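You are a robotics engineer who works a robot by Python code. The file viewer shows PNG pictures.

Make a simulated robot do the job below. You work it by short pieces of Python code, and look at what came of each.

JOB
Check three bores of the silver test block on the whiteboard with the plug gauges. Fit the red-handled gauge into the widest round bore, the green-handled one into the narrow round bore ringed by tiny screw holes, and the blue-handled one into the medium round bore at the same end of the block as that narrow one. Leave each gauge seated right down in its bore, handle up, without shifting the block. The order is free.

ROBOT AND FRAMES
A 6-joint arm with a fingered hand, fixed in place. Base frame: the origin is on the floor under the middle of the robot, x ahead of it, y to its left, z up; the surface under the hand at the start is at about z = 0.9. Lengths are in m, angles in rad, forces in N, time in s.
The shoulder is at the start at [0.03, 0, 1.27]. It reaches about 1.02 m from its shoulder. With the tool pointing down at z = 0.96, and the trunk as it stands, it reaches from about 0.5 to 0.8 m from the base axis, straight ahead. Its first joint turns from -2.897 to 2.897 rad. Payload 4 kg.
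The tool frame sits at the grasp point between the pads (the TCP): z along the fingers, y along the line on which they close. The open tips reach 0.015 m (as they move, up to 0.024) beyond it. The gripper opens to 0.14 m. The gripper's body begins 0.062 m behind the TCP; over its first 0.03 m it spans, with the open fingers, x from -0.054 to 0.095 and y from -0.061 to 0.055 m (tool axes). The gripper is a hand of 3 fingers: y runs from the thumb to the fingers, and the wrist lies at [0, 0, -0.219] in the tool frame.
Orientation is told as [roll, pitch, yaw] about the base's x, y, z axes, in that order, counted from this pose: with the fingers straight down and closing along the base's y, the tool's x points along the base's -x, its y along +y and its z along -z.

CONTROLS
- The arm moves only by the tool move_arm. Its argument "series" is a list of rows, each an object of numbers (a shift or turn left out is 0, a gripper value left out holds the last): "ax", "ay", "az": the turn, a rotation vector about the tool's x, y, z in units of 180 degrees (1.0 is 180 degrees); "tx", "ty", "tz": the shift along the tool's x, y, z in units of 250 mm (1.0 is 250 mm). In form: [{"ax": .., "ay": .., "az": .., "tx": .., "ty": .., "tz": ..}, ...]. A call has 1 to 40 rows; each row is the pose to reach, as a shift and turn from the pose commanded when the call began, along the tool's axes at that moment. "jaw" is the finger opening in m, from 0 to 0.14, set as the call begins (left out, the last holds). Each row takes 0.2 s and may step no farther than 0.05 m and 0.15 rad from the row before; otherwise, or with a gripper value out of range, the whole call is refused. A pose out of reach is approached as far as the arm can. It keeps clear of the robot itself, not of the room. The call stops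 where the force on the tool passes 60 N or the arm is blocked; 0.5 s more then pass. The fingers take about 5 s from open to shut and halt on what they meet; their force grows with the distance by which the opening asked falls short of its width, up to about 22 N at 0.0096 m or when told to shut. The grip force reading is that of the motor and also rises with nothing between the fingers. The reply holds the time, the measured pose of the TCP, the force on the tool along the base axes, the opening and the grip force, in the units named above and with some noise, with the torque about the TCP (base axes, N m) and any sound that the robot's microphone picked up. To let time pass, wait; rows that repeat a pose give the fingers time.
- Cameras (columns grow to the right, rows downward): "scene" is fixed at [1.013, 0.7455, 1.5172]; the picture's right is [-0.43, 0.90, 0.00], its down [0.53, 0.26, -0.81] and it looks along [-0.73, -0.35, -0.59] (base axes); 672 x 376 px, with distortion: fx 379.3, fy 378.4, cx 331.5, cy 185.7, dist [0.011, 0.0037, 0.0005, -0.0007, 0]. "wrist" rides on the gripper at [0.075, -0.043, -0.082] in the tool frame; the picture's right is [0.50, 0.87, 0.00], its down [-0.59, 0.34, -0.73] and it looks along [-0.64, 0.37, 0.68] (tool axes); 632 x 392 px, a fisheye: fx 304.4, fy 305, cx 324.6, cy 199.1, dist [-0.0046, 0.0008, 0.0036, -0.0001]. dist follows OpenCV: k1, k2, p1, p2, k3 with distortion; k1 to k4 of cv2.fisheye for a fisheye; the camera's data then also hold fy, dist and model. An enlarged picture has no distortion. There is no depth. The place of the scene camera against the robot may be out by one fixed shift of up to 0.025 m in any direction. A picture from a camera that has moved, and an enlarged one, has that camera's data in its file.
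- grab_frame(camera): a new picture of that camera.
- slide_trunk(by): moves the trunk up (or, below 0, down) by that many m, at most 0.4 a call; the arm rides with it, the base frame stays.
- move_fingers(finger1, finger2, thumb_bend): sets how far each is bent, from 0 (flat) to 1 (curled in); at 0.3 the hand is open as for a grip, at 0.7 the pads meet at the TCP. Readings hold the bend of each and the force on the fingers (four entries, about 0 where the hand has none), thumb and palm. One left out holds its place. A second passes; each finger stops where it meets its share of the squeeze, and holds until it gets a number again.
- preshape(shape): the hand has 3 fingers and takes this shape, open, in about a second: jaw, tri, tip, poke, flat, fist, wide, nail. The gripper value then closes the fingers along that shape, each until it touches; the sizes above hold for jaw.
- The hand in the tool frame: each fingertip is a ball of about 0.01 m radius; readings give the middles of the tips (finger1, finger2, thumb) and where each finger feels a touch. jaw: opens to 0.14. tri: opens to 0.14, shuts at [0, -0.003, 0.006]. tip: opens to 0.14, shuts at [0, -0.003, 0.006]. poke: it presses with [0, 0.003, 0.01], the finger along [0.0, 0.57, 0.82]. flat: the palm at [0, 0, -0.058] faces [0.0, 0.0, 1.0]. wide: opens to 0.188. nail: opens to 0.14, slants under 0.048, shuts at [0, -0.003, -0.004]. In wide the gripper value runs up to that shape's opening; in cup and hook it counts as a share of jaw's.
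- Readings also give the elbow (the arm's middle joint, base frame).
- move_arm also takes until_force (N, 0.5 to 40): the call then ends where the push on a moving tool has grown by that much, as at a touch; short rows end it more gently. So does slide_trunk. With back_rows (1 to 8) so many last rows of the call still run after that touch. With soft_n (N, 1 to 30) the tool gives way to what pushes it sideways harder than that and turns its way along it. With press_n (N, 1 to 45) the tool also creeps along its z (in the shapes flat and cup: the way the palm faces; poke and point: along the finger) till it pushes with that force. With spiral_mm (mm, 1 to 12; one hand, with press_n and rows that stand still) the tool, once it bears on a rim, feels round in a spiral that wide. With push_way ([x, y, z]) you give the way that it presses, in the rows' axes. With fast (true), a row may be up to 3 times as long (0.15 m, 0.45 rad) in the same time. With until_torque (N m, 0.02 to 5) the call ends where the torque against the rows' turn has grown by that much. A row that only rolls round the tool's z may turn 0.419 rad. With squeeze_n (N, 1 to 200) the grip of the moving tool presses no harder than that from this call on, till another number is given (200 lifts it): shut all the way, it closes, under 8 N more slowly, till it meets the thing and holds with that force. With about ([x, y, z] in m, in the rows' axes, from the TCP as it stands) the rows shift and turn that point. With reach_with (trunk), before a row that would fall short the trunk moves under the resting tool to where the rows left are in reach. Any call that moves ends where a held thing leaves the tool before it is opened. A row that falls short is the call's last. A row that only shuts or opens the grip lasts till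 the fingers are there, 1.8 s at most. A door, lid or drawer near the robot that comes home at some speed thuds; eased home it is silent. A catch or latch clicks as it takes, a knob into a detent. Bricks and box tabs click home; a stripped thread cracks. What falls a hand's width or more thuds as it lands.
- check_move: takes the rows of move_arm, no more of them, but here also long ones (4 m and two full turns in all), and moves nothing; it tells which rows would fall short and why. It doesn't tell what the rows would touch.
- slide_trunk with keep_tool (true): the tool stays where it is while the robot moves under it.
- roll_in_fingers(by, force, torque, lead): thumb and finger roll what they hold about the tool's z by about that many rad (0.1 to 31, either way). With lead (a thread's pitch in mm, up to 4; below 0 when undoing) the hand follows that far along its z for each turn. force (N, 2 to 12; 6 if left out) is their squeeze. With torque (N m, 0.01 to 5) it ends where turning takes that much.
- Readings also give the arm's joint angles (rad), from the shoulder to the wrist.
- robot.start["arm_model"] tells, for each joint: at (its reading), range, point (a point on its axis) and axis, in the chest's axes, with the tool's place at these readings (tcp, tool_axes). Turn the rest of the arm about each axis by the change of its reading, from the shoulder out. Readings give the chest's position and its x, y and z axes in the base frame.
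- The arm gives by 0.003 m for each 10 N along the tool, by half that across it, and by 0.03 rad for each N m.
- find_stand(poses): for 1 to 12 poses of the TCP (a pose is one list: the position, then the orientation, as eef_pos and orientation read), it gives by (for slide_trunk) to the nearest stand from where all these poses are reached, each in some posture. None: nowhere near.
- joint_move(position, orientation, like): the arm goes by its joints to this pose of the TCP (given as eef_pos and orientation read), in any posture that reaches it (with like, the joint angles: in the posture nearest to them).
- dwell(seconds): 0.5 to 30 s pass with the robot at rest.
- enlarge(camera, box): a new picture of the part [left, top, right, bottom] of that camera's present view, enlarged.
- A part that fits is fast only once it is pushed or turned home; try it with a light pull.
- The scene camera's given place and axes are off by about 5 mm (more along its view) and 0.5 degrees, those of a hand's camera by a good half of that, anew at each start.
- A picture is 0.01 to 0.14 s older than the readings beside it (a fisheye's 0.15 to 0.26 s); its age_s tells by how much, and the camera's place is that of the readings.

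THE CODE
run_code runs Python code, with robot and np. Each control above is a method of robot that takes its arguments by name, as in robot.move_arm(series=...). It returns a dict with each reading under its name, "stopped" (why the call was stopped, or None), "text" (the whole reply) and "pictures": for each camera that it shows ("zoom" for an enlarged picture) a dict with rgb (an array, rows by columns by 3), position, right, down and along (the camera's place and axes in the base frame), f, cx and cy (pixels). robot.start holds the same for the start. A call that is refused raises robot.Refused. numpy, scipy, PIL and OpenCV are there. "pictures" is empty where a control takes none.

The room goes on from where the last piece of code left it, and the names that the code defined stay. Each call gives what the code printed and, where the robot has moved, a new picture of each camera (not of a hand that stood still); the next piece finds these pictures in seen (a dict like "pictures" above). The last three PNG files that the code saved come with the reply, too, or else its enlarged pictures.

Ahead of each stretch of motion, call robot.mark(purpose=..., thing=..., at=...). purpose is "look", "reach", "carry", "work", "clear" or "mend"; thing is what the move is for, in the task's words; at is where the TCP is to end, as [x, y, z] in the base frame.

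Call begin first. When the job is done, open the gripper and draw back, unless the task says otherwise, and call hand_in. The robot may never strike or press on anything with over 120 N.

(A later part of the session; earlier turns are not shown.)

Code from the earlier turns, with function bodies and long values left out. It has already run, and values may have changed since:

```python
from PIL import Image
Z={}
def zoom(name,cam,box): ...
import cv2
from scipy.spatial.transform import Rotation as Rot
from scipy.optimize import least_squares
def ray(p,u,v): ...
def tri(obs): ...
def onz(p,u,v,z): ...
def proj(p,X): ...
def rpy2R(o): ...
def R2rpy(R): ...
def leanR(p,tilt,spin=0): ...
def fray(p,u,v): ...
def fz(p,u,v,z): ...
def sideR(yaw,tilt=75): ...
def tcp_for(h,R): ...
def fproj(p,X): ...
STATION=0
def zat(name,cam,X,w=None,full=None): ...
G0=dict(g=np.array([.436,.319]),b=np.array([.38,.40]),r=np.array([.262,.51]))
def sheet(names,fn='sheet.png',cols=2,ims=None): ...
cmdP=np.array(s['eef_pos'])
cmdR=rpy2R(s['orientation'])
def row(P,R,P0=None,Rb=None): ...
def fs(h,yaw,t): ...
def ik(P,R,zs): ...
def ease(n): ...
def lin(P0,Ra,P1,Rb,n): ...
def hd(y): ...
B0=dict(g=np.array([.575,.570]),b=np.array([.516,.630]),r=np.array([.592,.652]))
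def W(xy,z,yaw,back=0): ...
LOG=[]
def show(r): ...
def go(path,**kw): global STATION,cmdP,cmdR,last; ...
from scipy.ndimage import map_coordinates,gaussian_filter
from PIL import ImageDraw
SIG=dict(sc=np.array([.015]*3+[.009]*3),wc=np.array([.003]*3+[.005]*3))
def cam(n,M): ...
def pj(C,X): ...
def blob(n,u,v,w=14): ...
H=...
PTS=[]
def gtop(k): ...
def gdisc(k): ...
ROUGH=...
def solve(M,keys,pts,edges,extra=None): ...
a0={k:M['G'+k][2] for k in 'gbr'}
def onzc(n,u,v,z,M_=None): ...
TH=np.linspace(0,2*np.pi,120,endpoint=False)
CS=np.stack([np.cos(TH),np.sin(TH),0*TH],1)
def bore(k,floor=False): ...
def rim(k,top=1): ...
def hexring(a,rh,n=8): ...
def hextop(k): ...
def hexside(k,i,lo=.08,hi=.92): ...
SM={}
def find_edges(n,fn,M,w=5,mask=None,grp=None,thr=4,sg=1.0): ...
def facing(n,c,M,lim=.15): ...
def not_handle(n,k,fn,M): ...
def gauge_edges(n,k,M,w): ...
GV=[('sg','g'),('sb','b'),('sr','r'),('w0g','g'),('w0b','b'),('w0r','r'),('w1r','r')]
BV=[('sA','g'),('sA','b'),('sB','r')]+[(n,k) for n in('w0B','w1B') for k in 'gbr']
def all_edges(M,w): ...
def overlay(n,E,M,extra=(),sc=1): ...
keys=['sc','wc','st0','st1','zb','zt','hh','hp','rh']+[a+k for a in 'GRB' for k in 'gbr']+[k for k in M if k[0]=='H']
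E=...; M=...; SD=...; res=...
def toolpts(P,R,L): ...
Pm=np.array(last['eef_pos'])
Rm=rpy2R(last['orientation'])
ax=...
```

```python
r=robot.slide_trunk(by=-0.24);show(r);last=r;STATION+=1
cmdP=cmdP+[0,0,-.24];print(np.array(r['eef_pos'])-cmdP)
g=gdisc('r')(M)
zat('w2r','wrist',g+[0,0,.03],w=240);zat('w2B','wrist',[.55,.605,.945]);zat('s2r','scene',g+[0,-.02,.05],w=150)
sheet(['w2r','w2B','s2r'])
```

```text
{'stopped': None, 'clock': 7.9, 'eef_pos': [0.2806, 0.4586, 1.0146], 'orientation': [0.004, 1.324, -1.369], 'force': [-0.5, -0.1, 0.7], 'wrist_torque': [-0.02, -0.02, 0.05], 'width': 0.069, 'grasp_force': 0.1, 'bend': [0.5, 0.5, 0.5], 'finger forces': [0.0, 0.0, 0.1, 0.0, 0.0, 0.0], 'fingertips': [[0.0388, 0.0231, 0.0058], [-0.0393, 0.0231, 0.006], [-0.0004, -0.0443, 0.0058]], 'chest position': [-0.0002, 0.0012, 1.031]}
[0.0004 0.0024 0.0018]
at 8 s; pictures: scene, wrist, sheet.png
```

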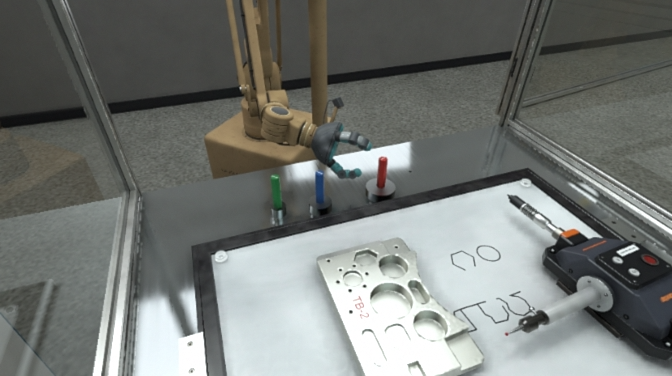

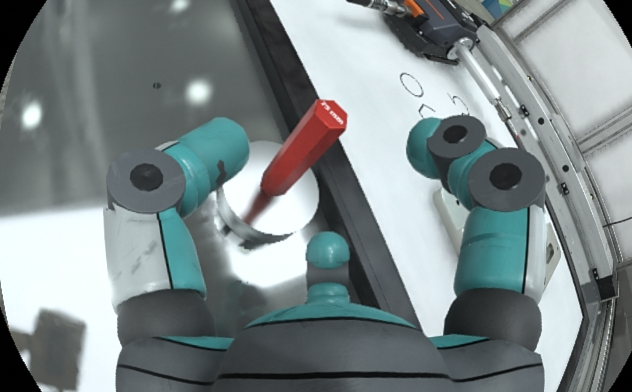

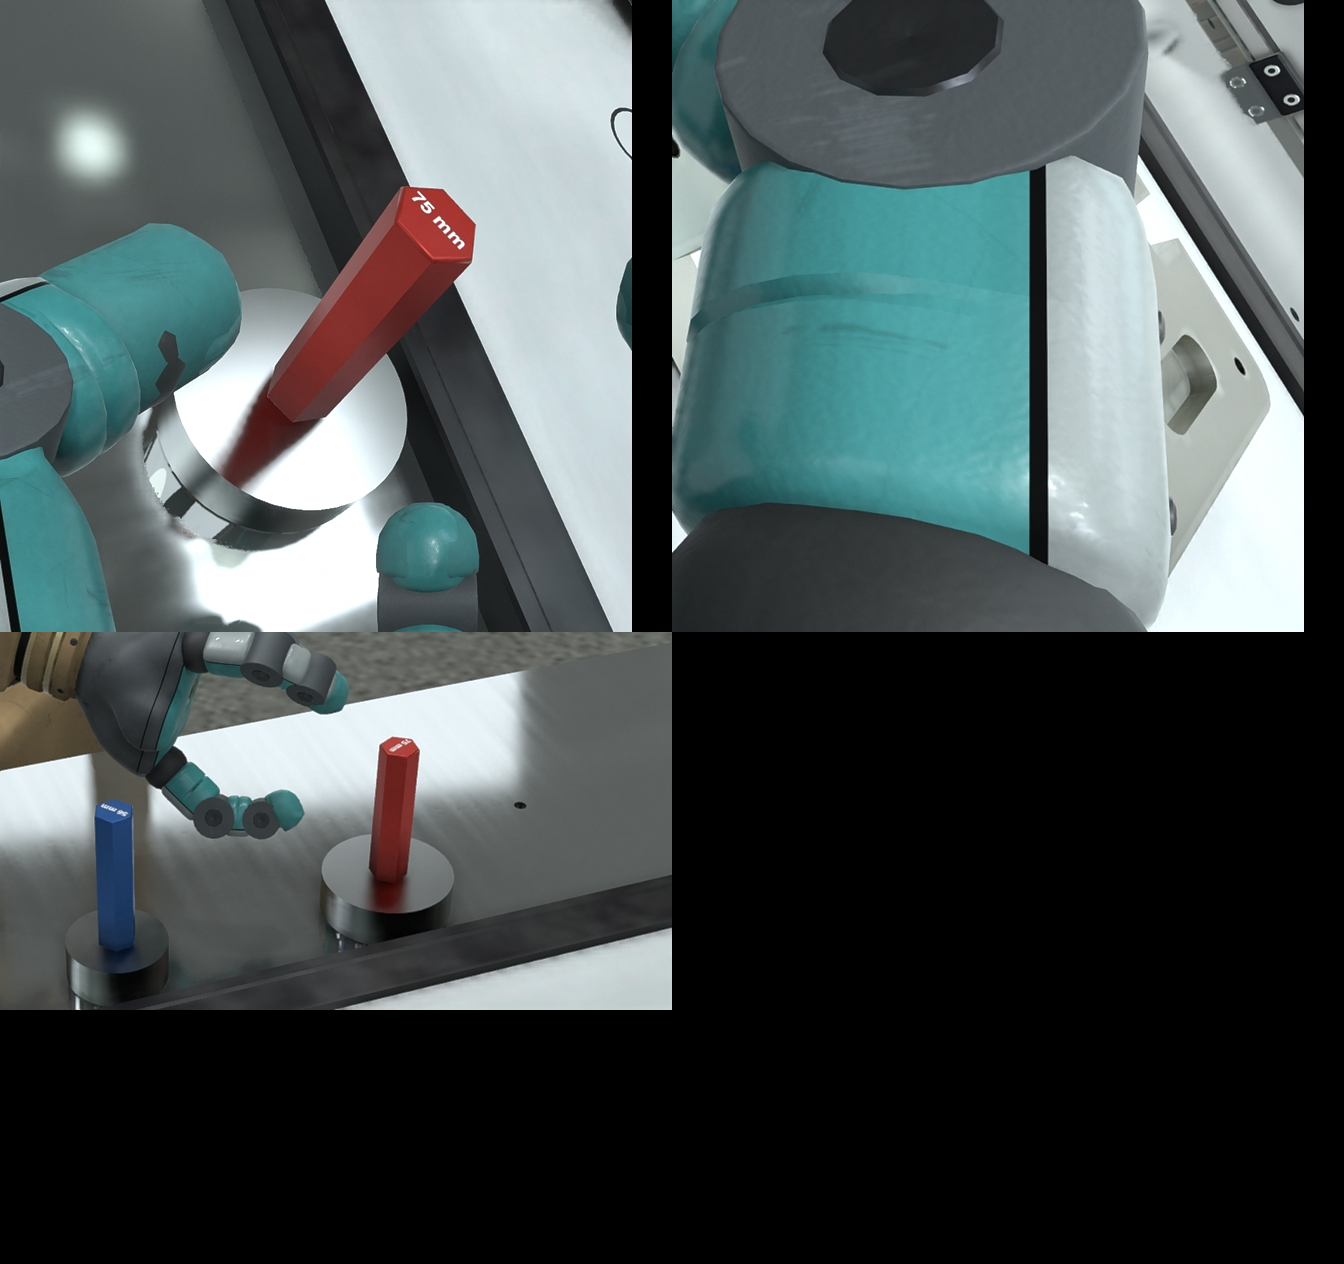

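```python
def addst(i):
    M['st%d'%i]=np.zeros(6);SIG['st%d'%i]=np.array([.0004]*3+[.001]*3)
    if 'st%d'%i not in keys: keys.append('st%d'%i)
addst(2);GV.append(('w2r','r'))
print(pj(cam('w2r',M),[gtop('r')(M),gdisc('r')(M)]))
M,SD,res=solve(M,keys,PTS+[('w2r',gtop('r'),(435,225),.5),('w2r',gdisc('r'),(292,396),1)],E)
for w in (8,4,2.5):
    E=all_edges(M,w);M,SD,res=solve(M,keys,PTS,E)
for k in keys:
    if k[0]!='H':print(k,M[k],SD[k])
for i in range(3):
    r=robot.grab_frame(camera='wrist');print({k:r[k] for k in r if k not in('pictures','text')},r['pictures']['wrist']['position'])
Pm=np.array(last['eef_pos']);Rm=rpy2R(last['orientation'])
print(Rm.T@(Z['w2r']['position']-Pm))
sheet(None,'o1.png',ims=[overlay(n,E,M,[toolpts(Pm,Rm,last['fingertips'])]) for n in('w2r','s2r')])
```

```text
[[443.4651 208.4712]
 [301.3096 385.6788]]
sc [-0.0153  0.0098  0.0027 -0.0107  0.0032  0.0034] [0.0013 0.0029 0.0016 0.0008 0.0008 0.0007]
wc [ 0.0004 -0.0022 -0.0001 -0.0007 -0.0046  0.0021] [0.0009 0.0003 0.0028 0.0006 0.0006 0.0008]
st0 [-0.0001 -0.     -0.0005  0.0007  0.0001  0.0012] [0.0003 0.0003 0.0003 0.0006 0.0007 0.0005]
st1 [ 0.0002  0.0002  0.0008 -0.001  -0.0005 -0.001 ] [0.0003 0.0003 0.0002 0.0006 0.0006 0.0005]
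zb [0.9415] [0.0019]
zt [0.8977] [0.0019]
hh [0.0849] [0.0001]
hp [0.0257] [0.0001]
rh [0.0109] [0.]
Gg [0.4484 0.317  0.5956] [0.0015 0.0018 0.0151]
Gb [0.3903 0.4009 0.4386] [0.0015 0.0018 0.009 ]
Gr [0.27   0.5132 0.7237] [0.0015 0.0018 0.0093]
Rg [0.0186] [0.]
Rb [0.0281] [0.0001]
Rr [0.0376] [0.0001]
Bg [0.5864 0.5689 0.0185] [0.0016 0.0019 0.    ]
Bb [0.5255 0.6285 0.028 ] [0.0016 0.0019 0.    ]
Br [0.6013 0.6493 0.0375] [0.0016 0.0019 0.0001]
st2 [-0.0001 -0.0004 -0.0005  0.0005  0.0005 -0.0002] [0.0003 0.0003 0.0003 0.0009 0.0008 0.0009]
{'stopped': None, 'taken': ''} [0.2508 0.391  1.1067]
{'stopped': None, 'taken': ''} [0.2508 0.391  1.1067]
{'stopped': None, 'taken': ''} [0.2508 0.391  1.1067]
[ 0.0746 -0.0424 -0.0811]
at 8 s; pictures: o1.png
```

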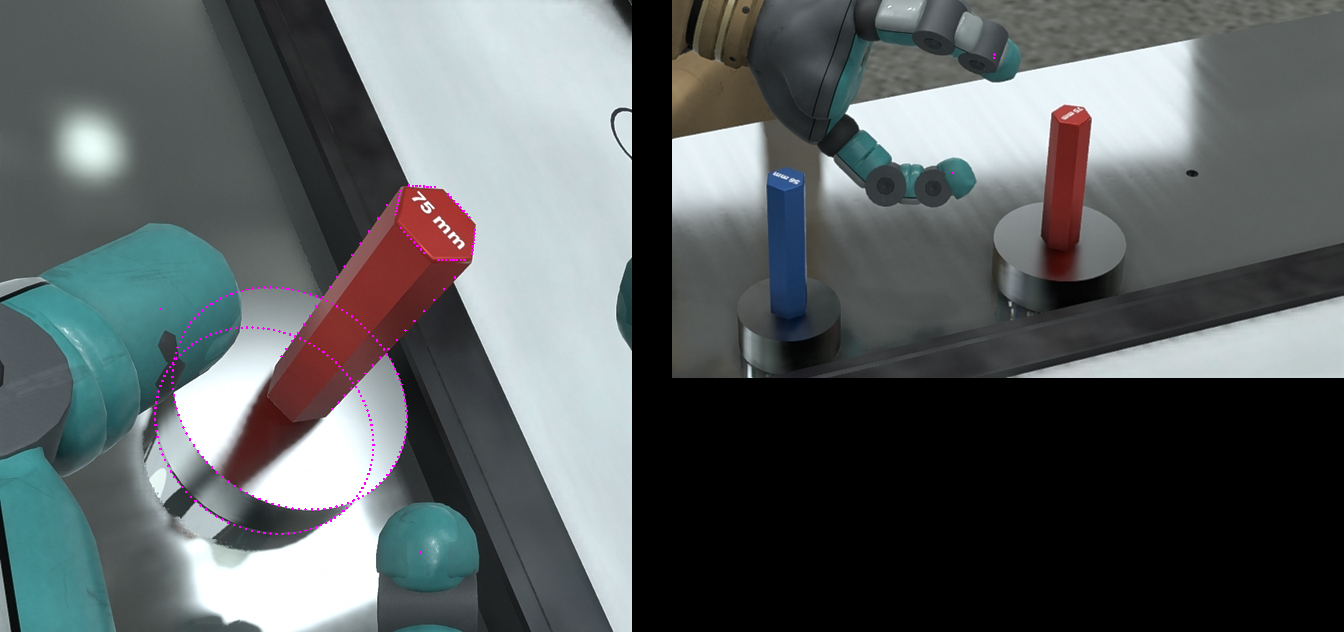

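```python
def tippt(r,i): 
    X=np.array(r['eef_pos'])+rpy2R(r['orientation'])@np.array(r['fingertips'][i]);return lambda M:X
r2=last
PTS+=[('hand1',tippt(LOG[0],1),np.array([431.3,275.8]),1.5),('s2r',tippt(r2,1),np.array([284,178.]),1.5),('w2r',tippt(r2,1),np.array([427.5,553.]),2.),('w2r',tippt(r2,2),np.array([170,300.]),6.)]
for w in (3,2.5):
    E=all_edges(M,w);M,SD,res=solve(M,keys,PTS,E)
for k in keys:
    if k[0]!='H':print(k,M[k],SD[k])
for n,fn,uv,sg in PTS[-4:]:print(n,pj(cam(n,M),fn(M))[0]-uv)
print(np.degrees([M['G'+k][2] for k in 'gbr']))
```

```text
sc [-0.0165  0.0071  0.004  -0.0108  0.0032  0.0029] [0.0008 0.0009 0.0013 0.0007 0.0007 0.0007]
wc [-0.0006 -0.0022 -0.0027 -0.0008 -0.0047  0.0018] [0.0003 0.0003 0.0006 0.0006 0.0006 0.0008]
st0 [-0.0001 -0.0002 -0.0005  0.001   0.0003  0.0012] [0.0003 0.0003 0.0003 0.0006 0.0007 0.0005]
st1 [ 0.0001  0.0003  0.0008 -0.0012 -0.0005 -0.0011] [0.0003 0.0002 0.0002 0.0006 0.0006 0.0005]
zb [0.9432] [0.0005]
zt [0.8994] [0.0005]
hh [0.0848] [0.0001]
hp [0.0257] [0.0001]
rh [0.0109] [0.]
Gg [0.4469 0.3151 0.5986] [0.0004 0.0004 0.0148]
Gb [0.3888 0.3989 0.4369] [0.0004 0.0004 0.009 ]
Gr [0.2685 0.5111 0.7244] [0.0003 0.0004 0.0091]
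Rg [0.0186] [0.]
Rb [0.0281] [0.]
Rr [0.0376] [0.0001]
Bg [0.5847 0.5669 0.0185] [0.0006 0.0005 0.    ]
Bb [0.5238 0.6264 0.028 ] [0.0005 0.0005 0.    ]
Br [0.5995 0.6472 0.0375] [0.0006 0.0006 0.0001]
st2 [-0.     -0.0002 -0.0006  0.0003  0.0004 -0.0002] [0.0003 0.0003 0.0003 0.0009 0.0008 0.0009]
hand1 [-3.394   0.7054]
s2r [-0.8626 -0.0605]
w2r [-2.6393 -3.1865]
w2r [ 3.9545 11.1448]
[34.2974 25.0345 41.5065]
at 8 s; pictures: none, as the robot has not moved
```

```python
TILT=74;GP=np.array([0,-0.0063,0.006]);ZG=0.9825
def meas(r=None):
    r=r or last;return np.array(r['eef_pos']),rpy2R(r['orientation'])
cmdP,cmdR=meas()
Rr=sideR(101.5,TILT);Pg=tcp_for([*M['Gr'][:2],ZG],Rr)
robot.mark(purpose='reach',thing='red-handled gauge',at=[float(x) for x in Pg])
r=go(lin(cmdP,cmdR,Pg,Rr,7),jaw=0.055)
P,R=meas();print('handle in tool',R.T@(np.r_[M['Gr'][:2],ZG]-P))
g=gdisc('r')(M)
zat('w3r','wrist',g+[0,0,.04],w=220);zat('s3r','scene',g+[0,-.01,.04],w=130)
sheet(None,'o1.png',ims=[overlay(n,[],M,[toolpts(P,R,last['fingertips']),rim('r'),hextop('r')]) for n in('w3r','s3r')])
```

```text
{'stopped': None, 'clock': 9.7, 'eef_pos': [0.2747, 0.5056, 0.9841], 'orientation': [0.002, 1.297, -1.37], 'force': [-0.5, 0.4, -0.1], 'wrist_torque': [0.0, -0.01, 0.0], 'width': 0.0554, 'grasp_force': 0.0, 'bend': [0.54, 0.55, 0.54], 'finger forces': [0.0, 0.0, 0.0, 0.0, 0.1, 0.1], 'fingertips': [[0.0326, 0.0187, 0.005], [-0.0328, 0.019, 0.0051], [0.0004, -0.038, 0.0052]], 'chest position': [-0.0002, 0.0012, 1.031]}
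{"joints allow a turn about the tool's z of": [2.793, -3.142]}
err [-0.0011 -0.0011 -0.0001] [ 0.0055  0.0006 -0.0018]
handle in tool [ 0.0003 -0.005   0.0068]
at 10 s; pictures: scene, wrist, o1.png
```

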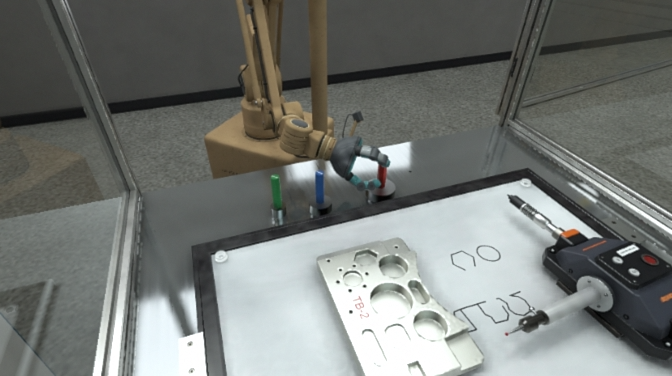

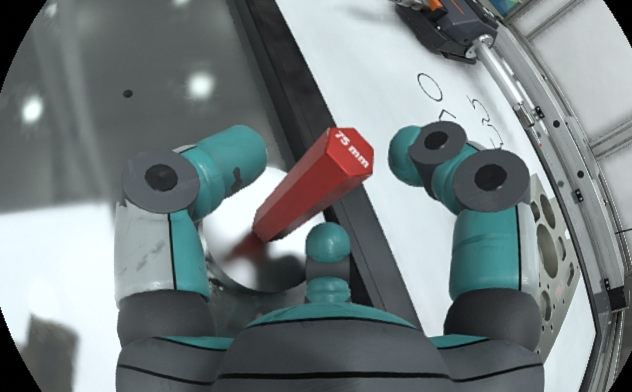

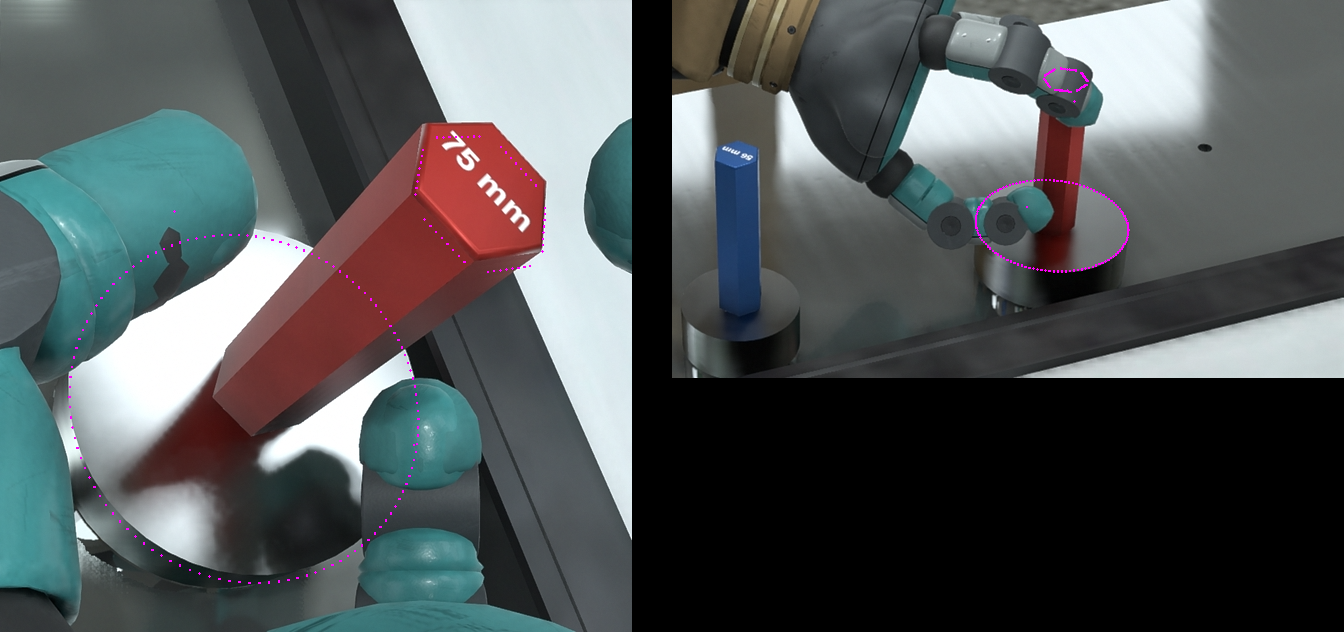

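```python
old=Z['w3r'];zat('w3r','wrist',g+[0,0,.04],w=220)
print(old['position'],Z['w3r']['position'],old['along'],Z['w3r']['along'],old['age_s'],Z['w3r']['age_s'],cv2.phaseCorrelate(old['rgb'][100:280,400:570].mean(2),Z['w3r']['rgb'][100:280,400:570].mean(2)))
print(R.T@(Z['w3r']['position']-P))
addst(3);GV.append(('w3r','r'))
SIG['st3']=np.array([.003]*3+[.003]*3)
M,SD,res=solve(M,['st3'],[('w3r',gtop('r'),(481,190),.5),('w3r',gdisc('r'),pj(cam('w3r',M),gdisc('r')(M))[0]+[-2,-6],1)],[])
for w in (8,4,2.5):
    E3=gauge_edges('w3r','r',M,w);M,SD,res=solve(M,['st3'],[],[e for e in E3 if len(e[2])])
print(M['st3'],SD['st3'],'world shift',cam('w3r',M)[1]@M['st3'][:3])
sheet(None,'o1.png',ims=[overlay('w3r',E3,M,[toolpts(P,R,last['fingertips'])])],cols=1)
```

```text
[0.2435 0.4411 1.0794] [0.2435 0.4411 1.0794] [ 0.2664  0.5456 -0.7946] [ 0.2664  0.5456 -0.7946] 0.229 0.229 ((0.013595913193427123, -0.00863131557228769), 0.9925757062982624)
[ 0.0763 -0.0433 -0.0807]
[ 0.0002  0.0016  0.0007 -0.0011 -0.0005 -0.0003] [0.0002 0.0002 0.0001 0.0017 0.0014 0.0024] world shift [ 0.0011 -0.0009 -0.0011]
at 10 s; pictures: o1.png
```

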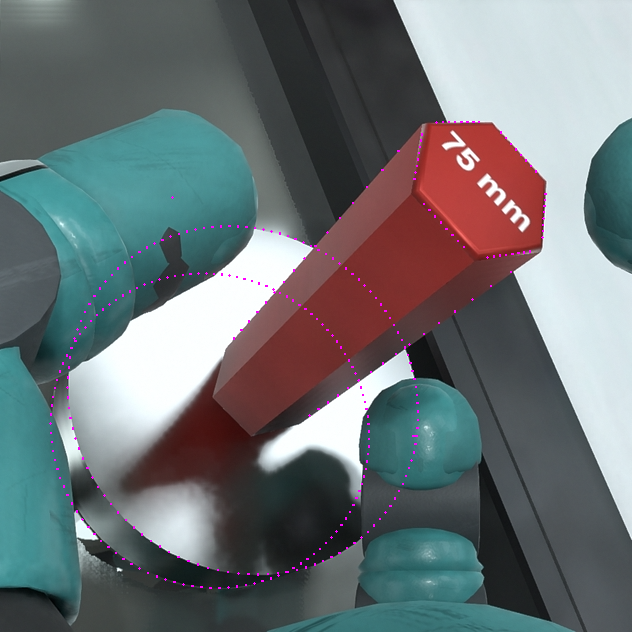

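```python
Pc=cmdP+cmdR@np.array([0,.001,.001])
r=go([(Pc,cmdR)]*8,jaw=0.0)
zat('w4r','wrist',g+[0,0,.04],w=220);zat('s4r','scene',g+[0,-.01,.04],w=130)
P,R=meas();print(R.T@(Z['w4r']['position']-P))
sheet(None,'o1.png',ims=[overlay(n,[],M,[rim('r'),hextop('r')]) for n in('w4r','s4r')])
```

```text
{'stopped': None, 'clock': 11.9, 'eef_pos': [0.2767, 0.5074, 0.9836], 'orientation': [-0.003, 1.292, -1.373], 'force': [0.1, 0.2, -0.9], 'wrist_torque': [-0.03, 0.05, 0.04], 'width': 0.0266, 'grasp_force': 21.9, 'bend': [0.72, 0.72, 0.62], 'finger forces': [15.4, 12.1, 0.1, 0.0, 26.5, 0.1], 'fingertips': [[0.015, 0.0088, 0.003], [-0.015, 0.007, 0.002], [-0.0001, -0.0248, 0.0052]], 'chest position': [-0.0002, 0.0014, 1.031]}
{'mean force': [0.23, 0.14, 0.09], 'touch': [[0.0153, 0.0004, 0.0032], [-0.0145, 0.0012, 0.0063], [0.0003, -0.0177, 0.0052]], "joints allow a turn about the tool's z of": [2.793, -3.142]}
err [ 0.0001 -0.0005 -0.0003] [ 0.0003  0.0009 -0.    ]
[ 0.0762 -0.043  -0.0822]
at 12 s; pictures: scene, wrist, o1.png
```

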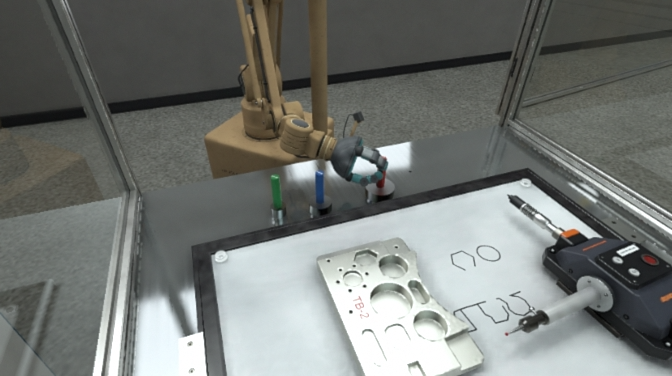

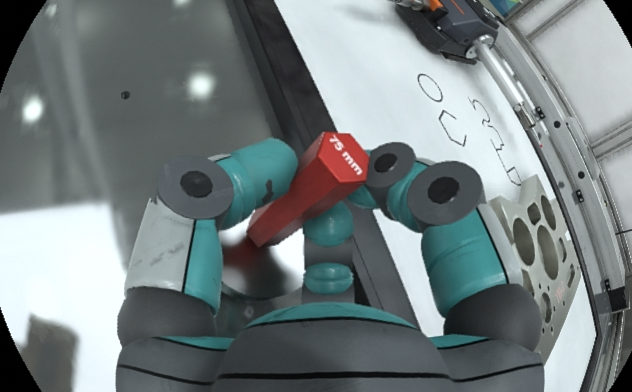

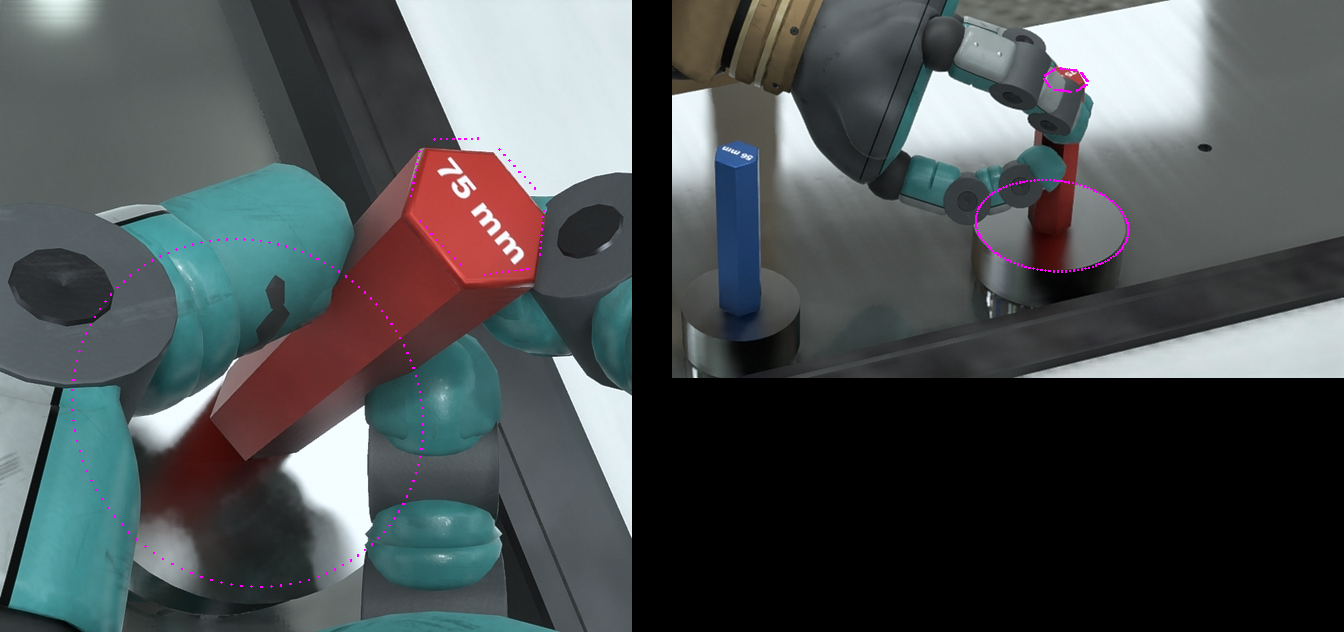

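```python
robot.mark(purpose='carry',thing='red-handled gauge',at=[float(x) for x in tcp_for([*M['Br'][:2],ZG+.019],sideR(95,TILT))])
r=go(lin(cmdP,cmdR,cmdP+[0,0,.075],cmdR,8))
P,R=meas();g=g+[0,0,.075]
zat('w5r','wrist',g+[0,0,.035],w=220);zat('s5r','scene',g+[0,0,.025],w=112)
print(R.T@(Z['w5r']['position']-P))
sheet(['w5r','s5r'])
```

```text
{'stopped': None, 'clock': 14.7, 'eef_pos': [0.2756, 0.5072, 1.059], 'orientation': [0.003, 1.293, -1.365], 'force': [-0.5, -0.4, -9.9], 'wrist_torque': [-0.01, -0.1, 0.02], 'width': 0.0269, 'grasp_force': 21.9, 'bend': [0.72, 0.73, 0.62], 'finger forces': [16.5, 12.6, 0.0, 0.0, 27.6, 0.0], 'fingertips': [[0.0152, 0.0093, 0.0012], [-0.0138, 0.0082, 0.002], [0.0002, -0.0256, 0.0063]], 'chest position': [0.0001, 0.0017, 1.031]}
{'touch': [[0.0143, 0.0011, 0.0033], [-0.0135, 0.0005, 0.0047], [0.0001, -0.018, 0.0036]], "joints allow a turn about the tool's z of": [2.793, -3.142]}
err [-0.001  -0.0007  0.0001] [ 0.0016 -0.0005  0.0022]
[ 0.0764 -0.0419 -0.0823]
at 15 s; pictures: scene, wrist, sheet.png
```

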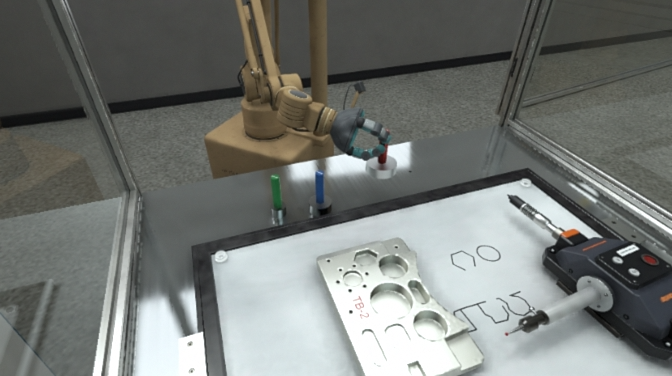

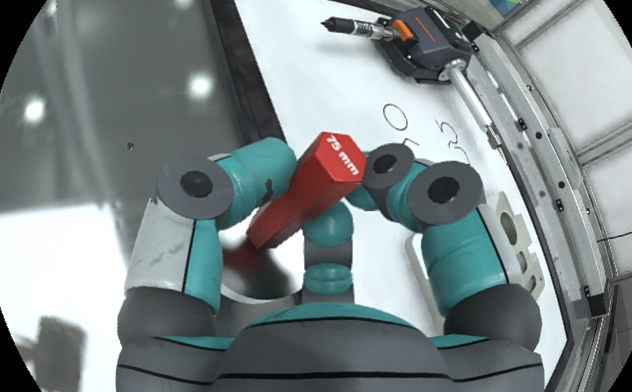

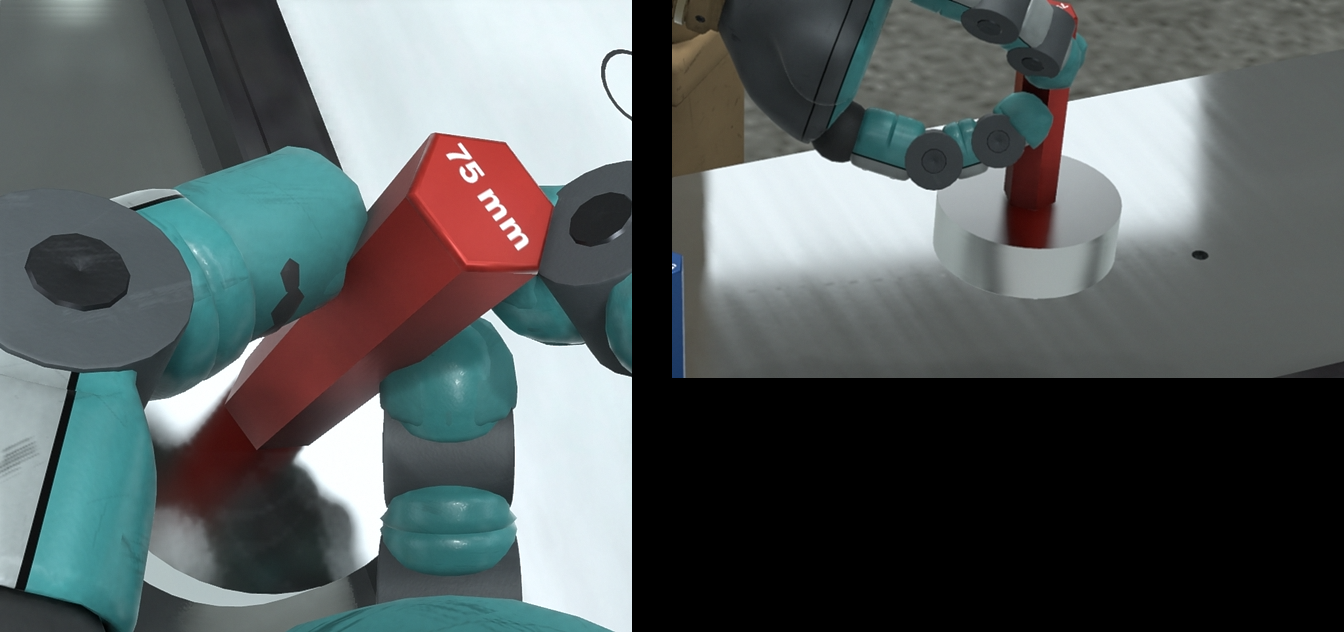

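```python
def gT(M):
    q=M['Q'];return q[:3],Rot.from_rotvec([q[3],q[4],0]).as_matrix()@Rot.from_euler('z',q[5]).as_matrix()
def onG(L):
    L=np.asarray(L,float)
    def fn(M):
        o,A=gT(M);return o+L@A.T
    return fn
def hv(i,z,rh=None): 
    rh=rh or M['rh'][0];return np.array([rh*np.cos(i*np.pi/3),rh*np.sin(i*np.pi/3),z])
def tealmask(n,d=4):
    a=cv2.GaussianBlur(Z[n]['rgb'],(0,0),1).astype(int);m=((a[...,1]-a[...,0]>18)&(a[...,2]-a[...,0]>15)&(abs(a[...,1]-a[...,2])<0.45*(a[...,1]-a[...,0]))&(a[...,0]<.8*a[...,1])).astype(np.uint8)
    m=cv2.morphologyEx(m,cv2.MORPH_OPEN,np.ones((4,4),np.uint8))
    return cv2.dilate(m,np.ones((2*d+1,2*d+1),np.uint8))>0
def held_edges(n,k,M,w,zmin=None):
    o,A=gT(M);C=cam(n,M);c=A.T@(C[0]-o);hp=M['hp'][0];ht=hp+M['hh'][0];Rk=M['R'+k][0];tm=tealmask(n);E=[]
    hull=cv2.convexHull(pj(C,onG([hv(i,z,.0125) for i in range(6) for z in(hp,ht)])(M)).astype(np.float32))
    def add(L,grp=None,m=None,nh=False,sg=1.,ww=None):
        fn=onG(L);uv=pj(C,fn(M));ij=np.clip(uv.round().astype(int),0,[tm.shape[1]-1,tm.shape[0]-1]);ok=~tm[ij[:,1],ij[:,0]]
        if m is not None: ok&=m
        if zmin is not None: ok&=fn(M)[:,2]>zmin
        if nh: ok&=np.array([cv2.pointPolygonTest(hull,(float(u),float(v)),False)<0 for u,v in uv])
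        e=find_edges(n,fn,M,ww or w,mask=ok,grp=grp,sg=sg)
        if len(e[2]):E.append(e)
    add(Rk*CS+[0,0,hp],nh=True)
    dc=np.hypot(*c[:2]);add(Rk*CS,m=(CS[:,:2]@c[:2]/dc)>Rk/dc+.1)
    if dc>Rk*1.3:
        for sgn in(1,-1):
            a=np.arctan2(c[1],c[0])+sgn*np.arccos(Rk/dc);add([[Rk*np.cos(a),Rk*np.sin(a),z] for z in np.linspace(.003,hp-.003,8)],grp=8)
    vis=[(c[:2]-hv(i,0)[:2])@np.array([np.cos((i+.5)*np.pi/3),np.sin((i+.5)*np.pi/3)])>0 for i in range(6)]
    wr=Z[n]['cam']=='wrist'
    for i in range(6):
        if vis[i] or vis[i-1]: add([hv(i,z) for z in np.linspace(hp+.003,ht-.003,20)],grp=20,sg=1.5)
    add(hexring(0,M['rh'][0])+[0,0,ht-.0002],grp=8,sg=2.)
    return E
def fit_held(names,k,ws=(8,4,2.5),pts=(),free=(),zmin=None,quiet=False):
    global M
    ks=['Q']+list(free)
    if pts: M,sd,_=solve(M,ks,list(pts),[])
    for w in ws:
        E=[e for n in names for e in held_edges(n,k,M,w,zmin)];M,sd,_=solve(M,ks,[],E)
    if not quiet:
        print('Q',M['Q'],'tilt deg',np.degrees(M['Q'][3:5]),'sd',sd['Q'])
        for f in free:print(f,M[f])
    return E
def newst(i):
    M['st%d'%i]=np.zeros(6);SIG['st%d'%i]=np.array([.0007]*3+[.001]*3);return 'st%d'%i
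ht=M['hp'][0]+M['hh'][0];hp=M['hp'][0]
M['Q']=np.array([*M['Gr'][:2],.9745,0,0,M['Gr'][2]])
print(pj(cam('w5r',M),onG([hv(i,ht) for i in range(6)]+[hv(i,hp) for i in range(6)])(M)).round(),pj(cam('s5r',M),onG([[0,0,hp]])(M)))
def match(n,uvs,z):
    pr=pj(cam(n,M),onG([hv(i,z) for i in range(6)])(M));return [(n,onG(hv(int(np.argmin(np.linalg.norm(pr-uv,axis=1))),z)),np.array(uv,float),1.5) for uv in uvs]
pts=match('w5r',[(434,133),(506,142),(539,271),(467,269),(412,195)],ht)+match('w5r',[(226,402),(257,449),(309,445)],hp)+[('s5r',onG([0,0,hp]),np.array([357,200.]),1)]
EH=fit_held(['w5r','s5r'],'r',pts=pts,free=[newst(STATION)],ws=(5,3,2.5))
o,A=gT(M);print('bottom in tool',R.T@(o-P),'axis',R.T@A[:,2])
sheet(None,'o1.png',ims=[overlay(n,EH,M) for n in('w5r','s5r')])
```

```text
[[558. 186.]
 [503. 126.]
 [436. 127.]
 [423. 196.]
 [485. 263.]
 [552. 254.]
 [327. 376.]
 [293. 340.]
 [245. 348.]
 [231. 396.]
 [269. 434.]
 [317. 423.]] [[365.002  196.4718]]
Q [ 0.2698  0.5075  0.974  -0.0137 -0.0173  0.5702] tilt deg [-0.7837 -0.9899] sd [0.0005 0.0002 0.0004 0.0017 0.0014 0.0061]
st5 [-0.0001 -0.0001  0.0018 -0.0001  0.0002 -0.0001]
bottom in tool [-0.0813 -0.0057  0.0247] axis [ 0.9661 -0.0133 -0.2579]
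at 15 s; pictures: o1.png
```

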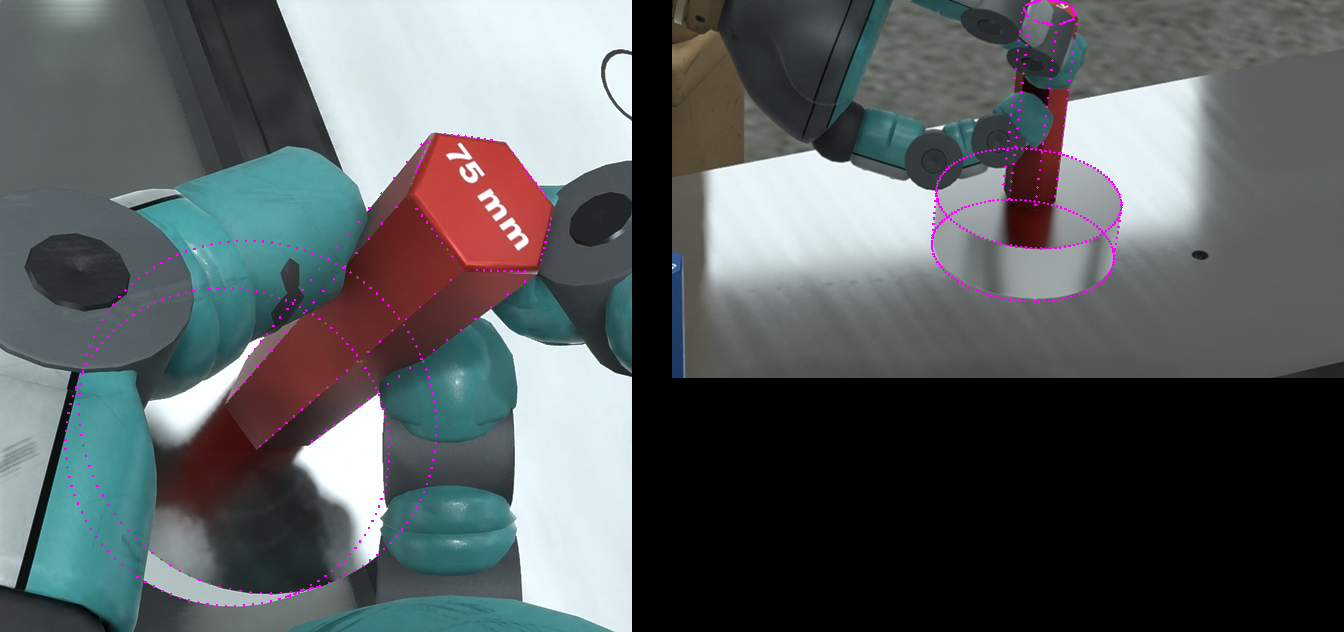

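```python
def inhand():
    P,R=meas();o,A=gT(M);return R.T@(o-P),R.T@A
def plumb(R,At):
    a=R@At[:,2];v=np.cross(a,[0,0,1]);return Rot.from_rotvec(v).as_matrix()@R
def setQ(ot,At):
    P,R=meas();o=P+R@ot;A=R@At;v=np.cross([0,0,1],A[:,2]);S_=Rot.from_rotvec(-v).as_matrix()@A
    M['Q']=np.r_[o,v[:2],np.arctan2(S_[1,0],S_[0,0])]
ot,At=inhand()
Rt=plumb(sideR(92,TILT),At);Pt=np.r_[M['Br'][:2],M['zb']+.007]-Rt@ot
path=lin(cmdP,cmdR,Pt,Rt,16)
u=ease(16);path=[(np.r_[P[:2],cmdP[2]+(Pt[2]-cmdP[2])*uu**8],R) for (P,R),uu in zip(path,u)]
print(robot.check_move(series=[row(*p) for p in path])['text'],ik(Pt,Rt,1.03))
r=go(path)
setQ(ot,At);print('pred',M['Q'])
o,A=gT(M)
zat('w6r','wrist',o+[0,0,.06],w=220);zat('w6p','wrist',o+[-.01,-.03,0],w=140);zat('s6r','scene',o+[0,0,.012],w=112);zat('s6h','scene',o+[0,0,.06],w=140)
sheet(['w6r','w6p','s6r','s6h'])
```

```text
every row is in reach
fingertips at the last pose, as now bent (base frame): [[0.615, 0.65, 1.048], [0.614, 0.642, 1.02], [0.581, 0.648, 1.033]] {'w': array([0.615, 0.433, 1.092]), 'az': np.float64(36.5), 'd': np.float64(0.631), 'q2': np.float64(1.04), 'q4': np.float64(1.94), 'q5': np.float64(1.26), 'q6': np.float64(0.99)}
{'stopped': None, 'clock': 19.2, 'eef_pos': [0.6081, 0.6442, 1.0348], 'orientation': [-0.044, 1.308, -1.579], 'force': [0.8, -0.7, -9.4], 'wrist_torque': [0.0, -0.08, -0.01], 'width': 0.0281, 'grasp_force': 21.8, 'bend': [0.72, 0.73, 0.61], 'finger forces': [18.3, 13.1, 0.0, 0.1, 30.4, 0.0], 'fingertips': [[0.0152, 0.0093, 0.0012], [-0.0138, 0.0082, 0.002], [-0.0002, -0.025, 0.0049]], 'chest position': [0.001, 0.0004, 1.0291]}
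{'touch': [[0.0147, 0.0011, 0.0031], [-0.0136, 0.0013, 0.0049], [0.0007, -0.0179, 0.0036]], "joints allow a turn about the tool's z of": [2.793, -3.142]}
err [ 0.0017 -0.0003 -0.0002] [-0.0016 -0.002  -0.0007]
pred [ 0.6014  0.6468  0.9499 -0.0016 -0.002   0.4015]
at 19 s; pictures: scene, wrist, sheet.png
```

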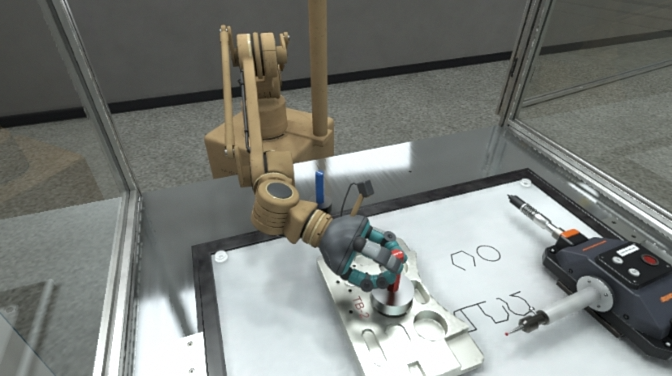

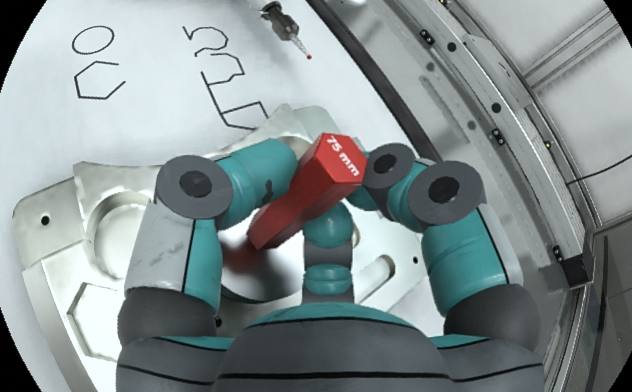

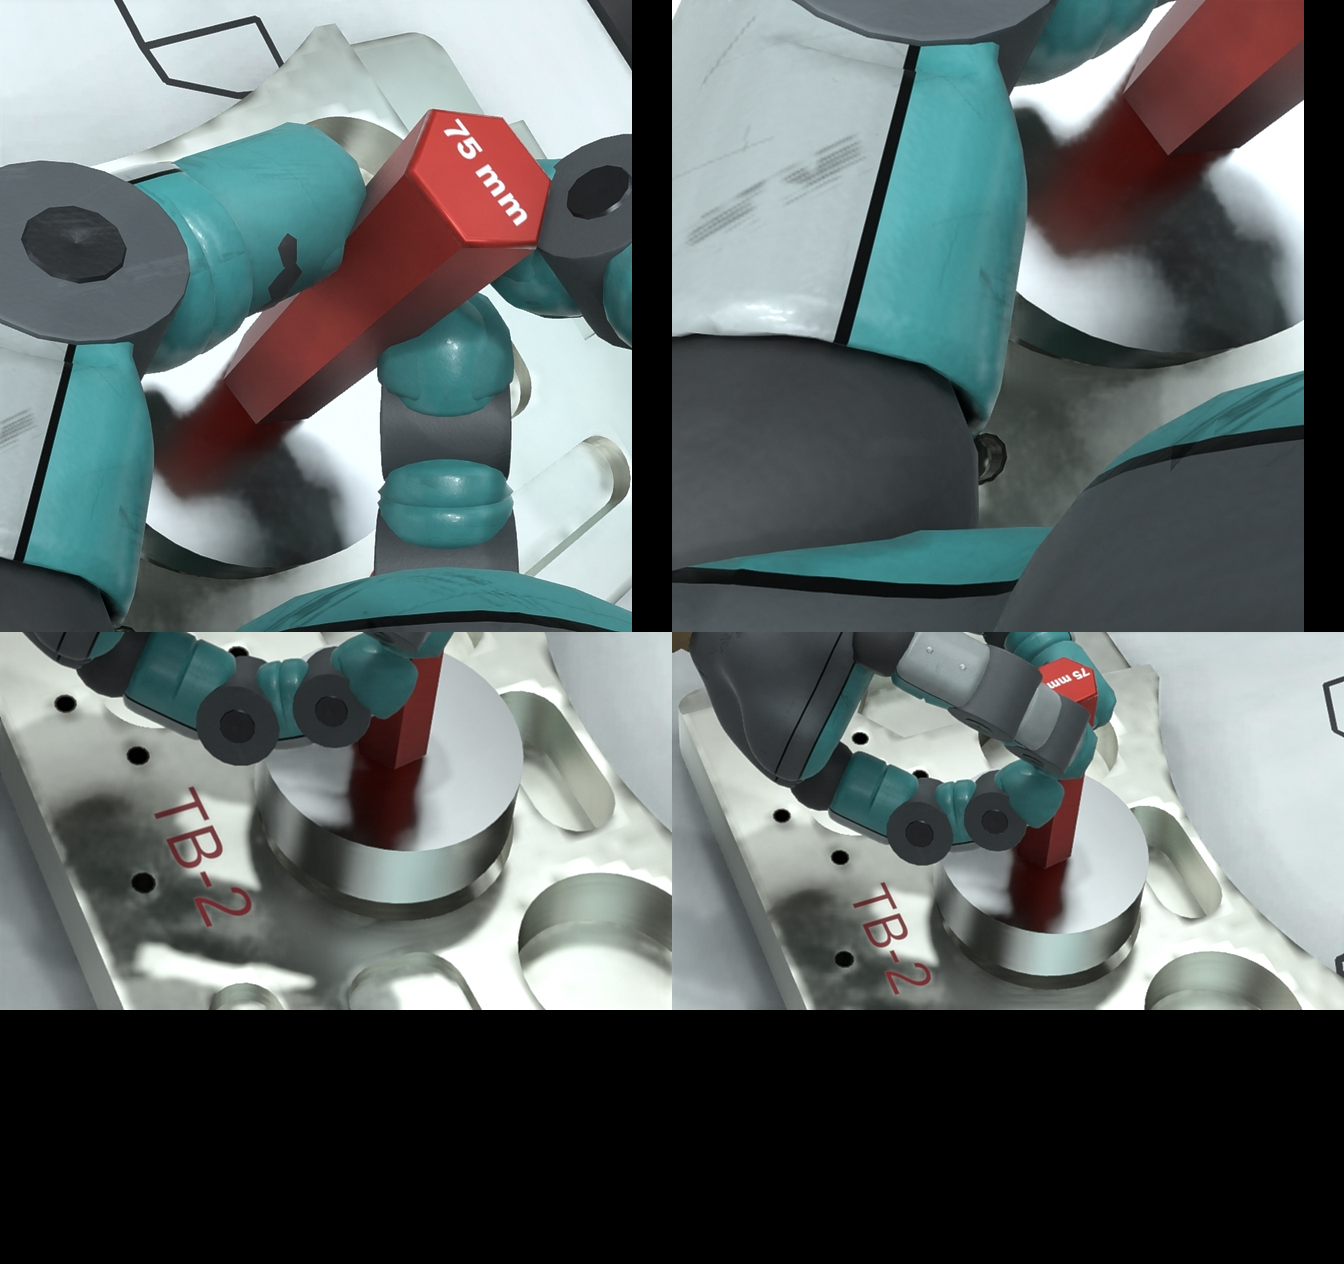

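```python
zat('w6b','wrist',[.495,.62,.94],w=150)
st=newst(STATION)
def hole(i): return lambda M:np.r_[M['H%d'%i][:2],M['zb'][0] if i!=7 else M['H7'][2]]
for n,ids in(('s6r',(5,6,8)),('s6h',(1,5,6,8)),('w6b',(7,))):
    for i in ids:
        pr=pj(cam(n,M),hole(i)(M))[0];print(n,i,pr,blob(n,*pr,w=24 if n[0]=='w' else 15)-pr)
EH=fit_held(['w6r','w6p','s6r','s6h'],'r',free=[st],ws=(12,8,4,2.5))
print('offset',M['Q'][:3]-np.r_[M['Br'][:2],M['zb']])
ex=[bore('r'),bore('b'),hole(7),hole(4),hole(3)]
sheet(None,'o1.png',ims=[overlay(n,EH,M,ex) for n in('w6r','w6p','w6b')])
sheet(None,'o2.png',cols=1,ims=[overlay(n,EH,M,ex,sc=2) for n in('s6r','s6h')])
```

```text
s6r 5 [137.7832 123.8192] [-0.1705 -0.549 ]
s6r 6 [64.8521 71.8574] [ 0.1319 -0.4007]
s6r 8 [142.7638 250.607 ] [ 0.0218 -0.1434]
s6h 1 [121.0813 125.8301] [-2.6196 -0.6643]
s6h 5 [167.7561 225.3848] [-0.1592 -0.2927]
s6h 6 [109.3521 183.7733] [-0.0229 -0.2511]
s6h 8 [171.7445 326.9175] [-0.3319 -0.0361]
w6b 7 [256.2205 294.4092] [-9.0417 -2.1374]
Q [ 0.6004  0.646   0.9501 -0.0007 -0.0034  0.4175] tilt deg [-0.0387 -0.1926] sd [0.0003 0.0001 0.0004 0.0016 0.0014 0.005 ]
st6 [ 0.0005  0.0009  0.0007 -0.0007  0.0001 -0.0002]
offset [ 0.0009 -0.0013  0.0069]
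at 19 s; pictures: o1.png, o2.png
```

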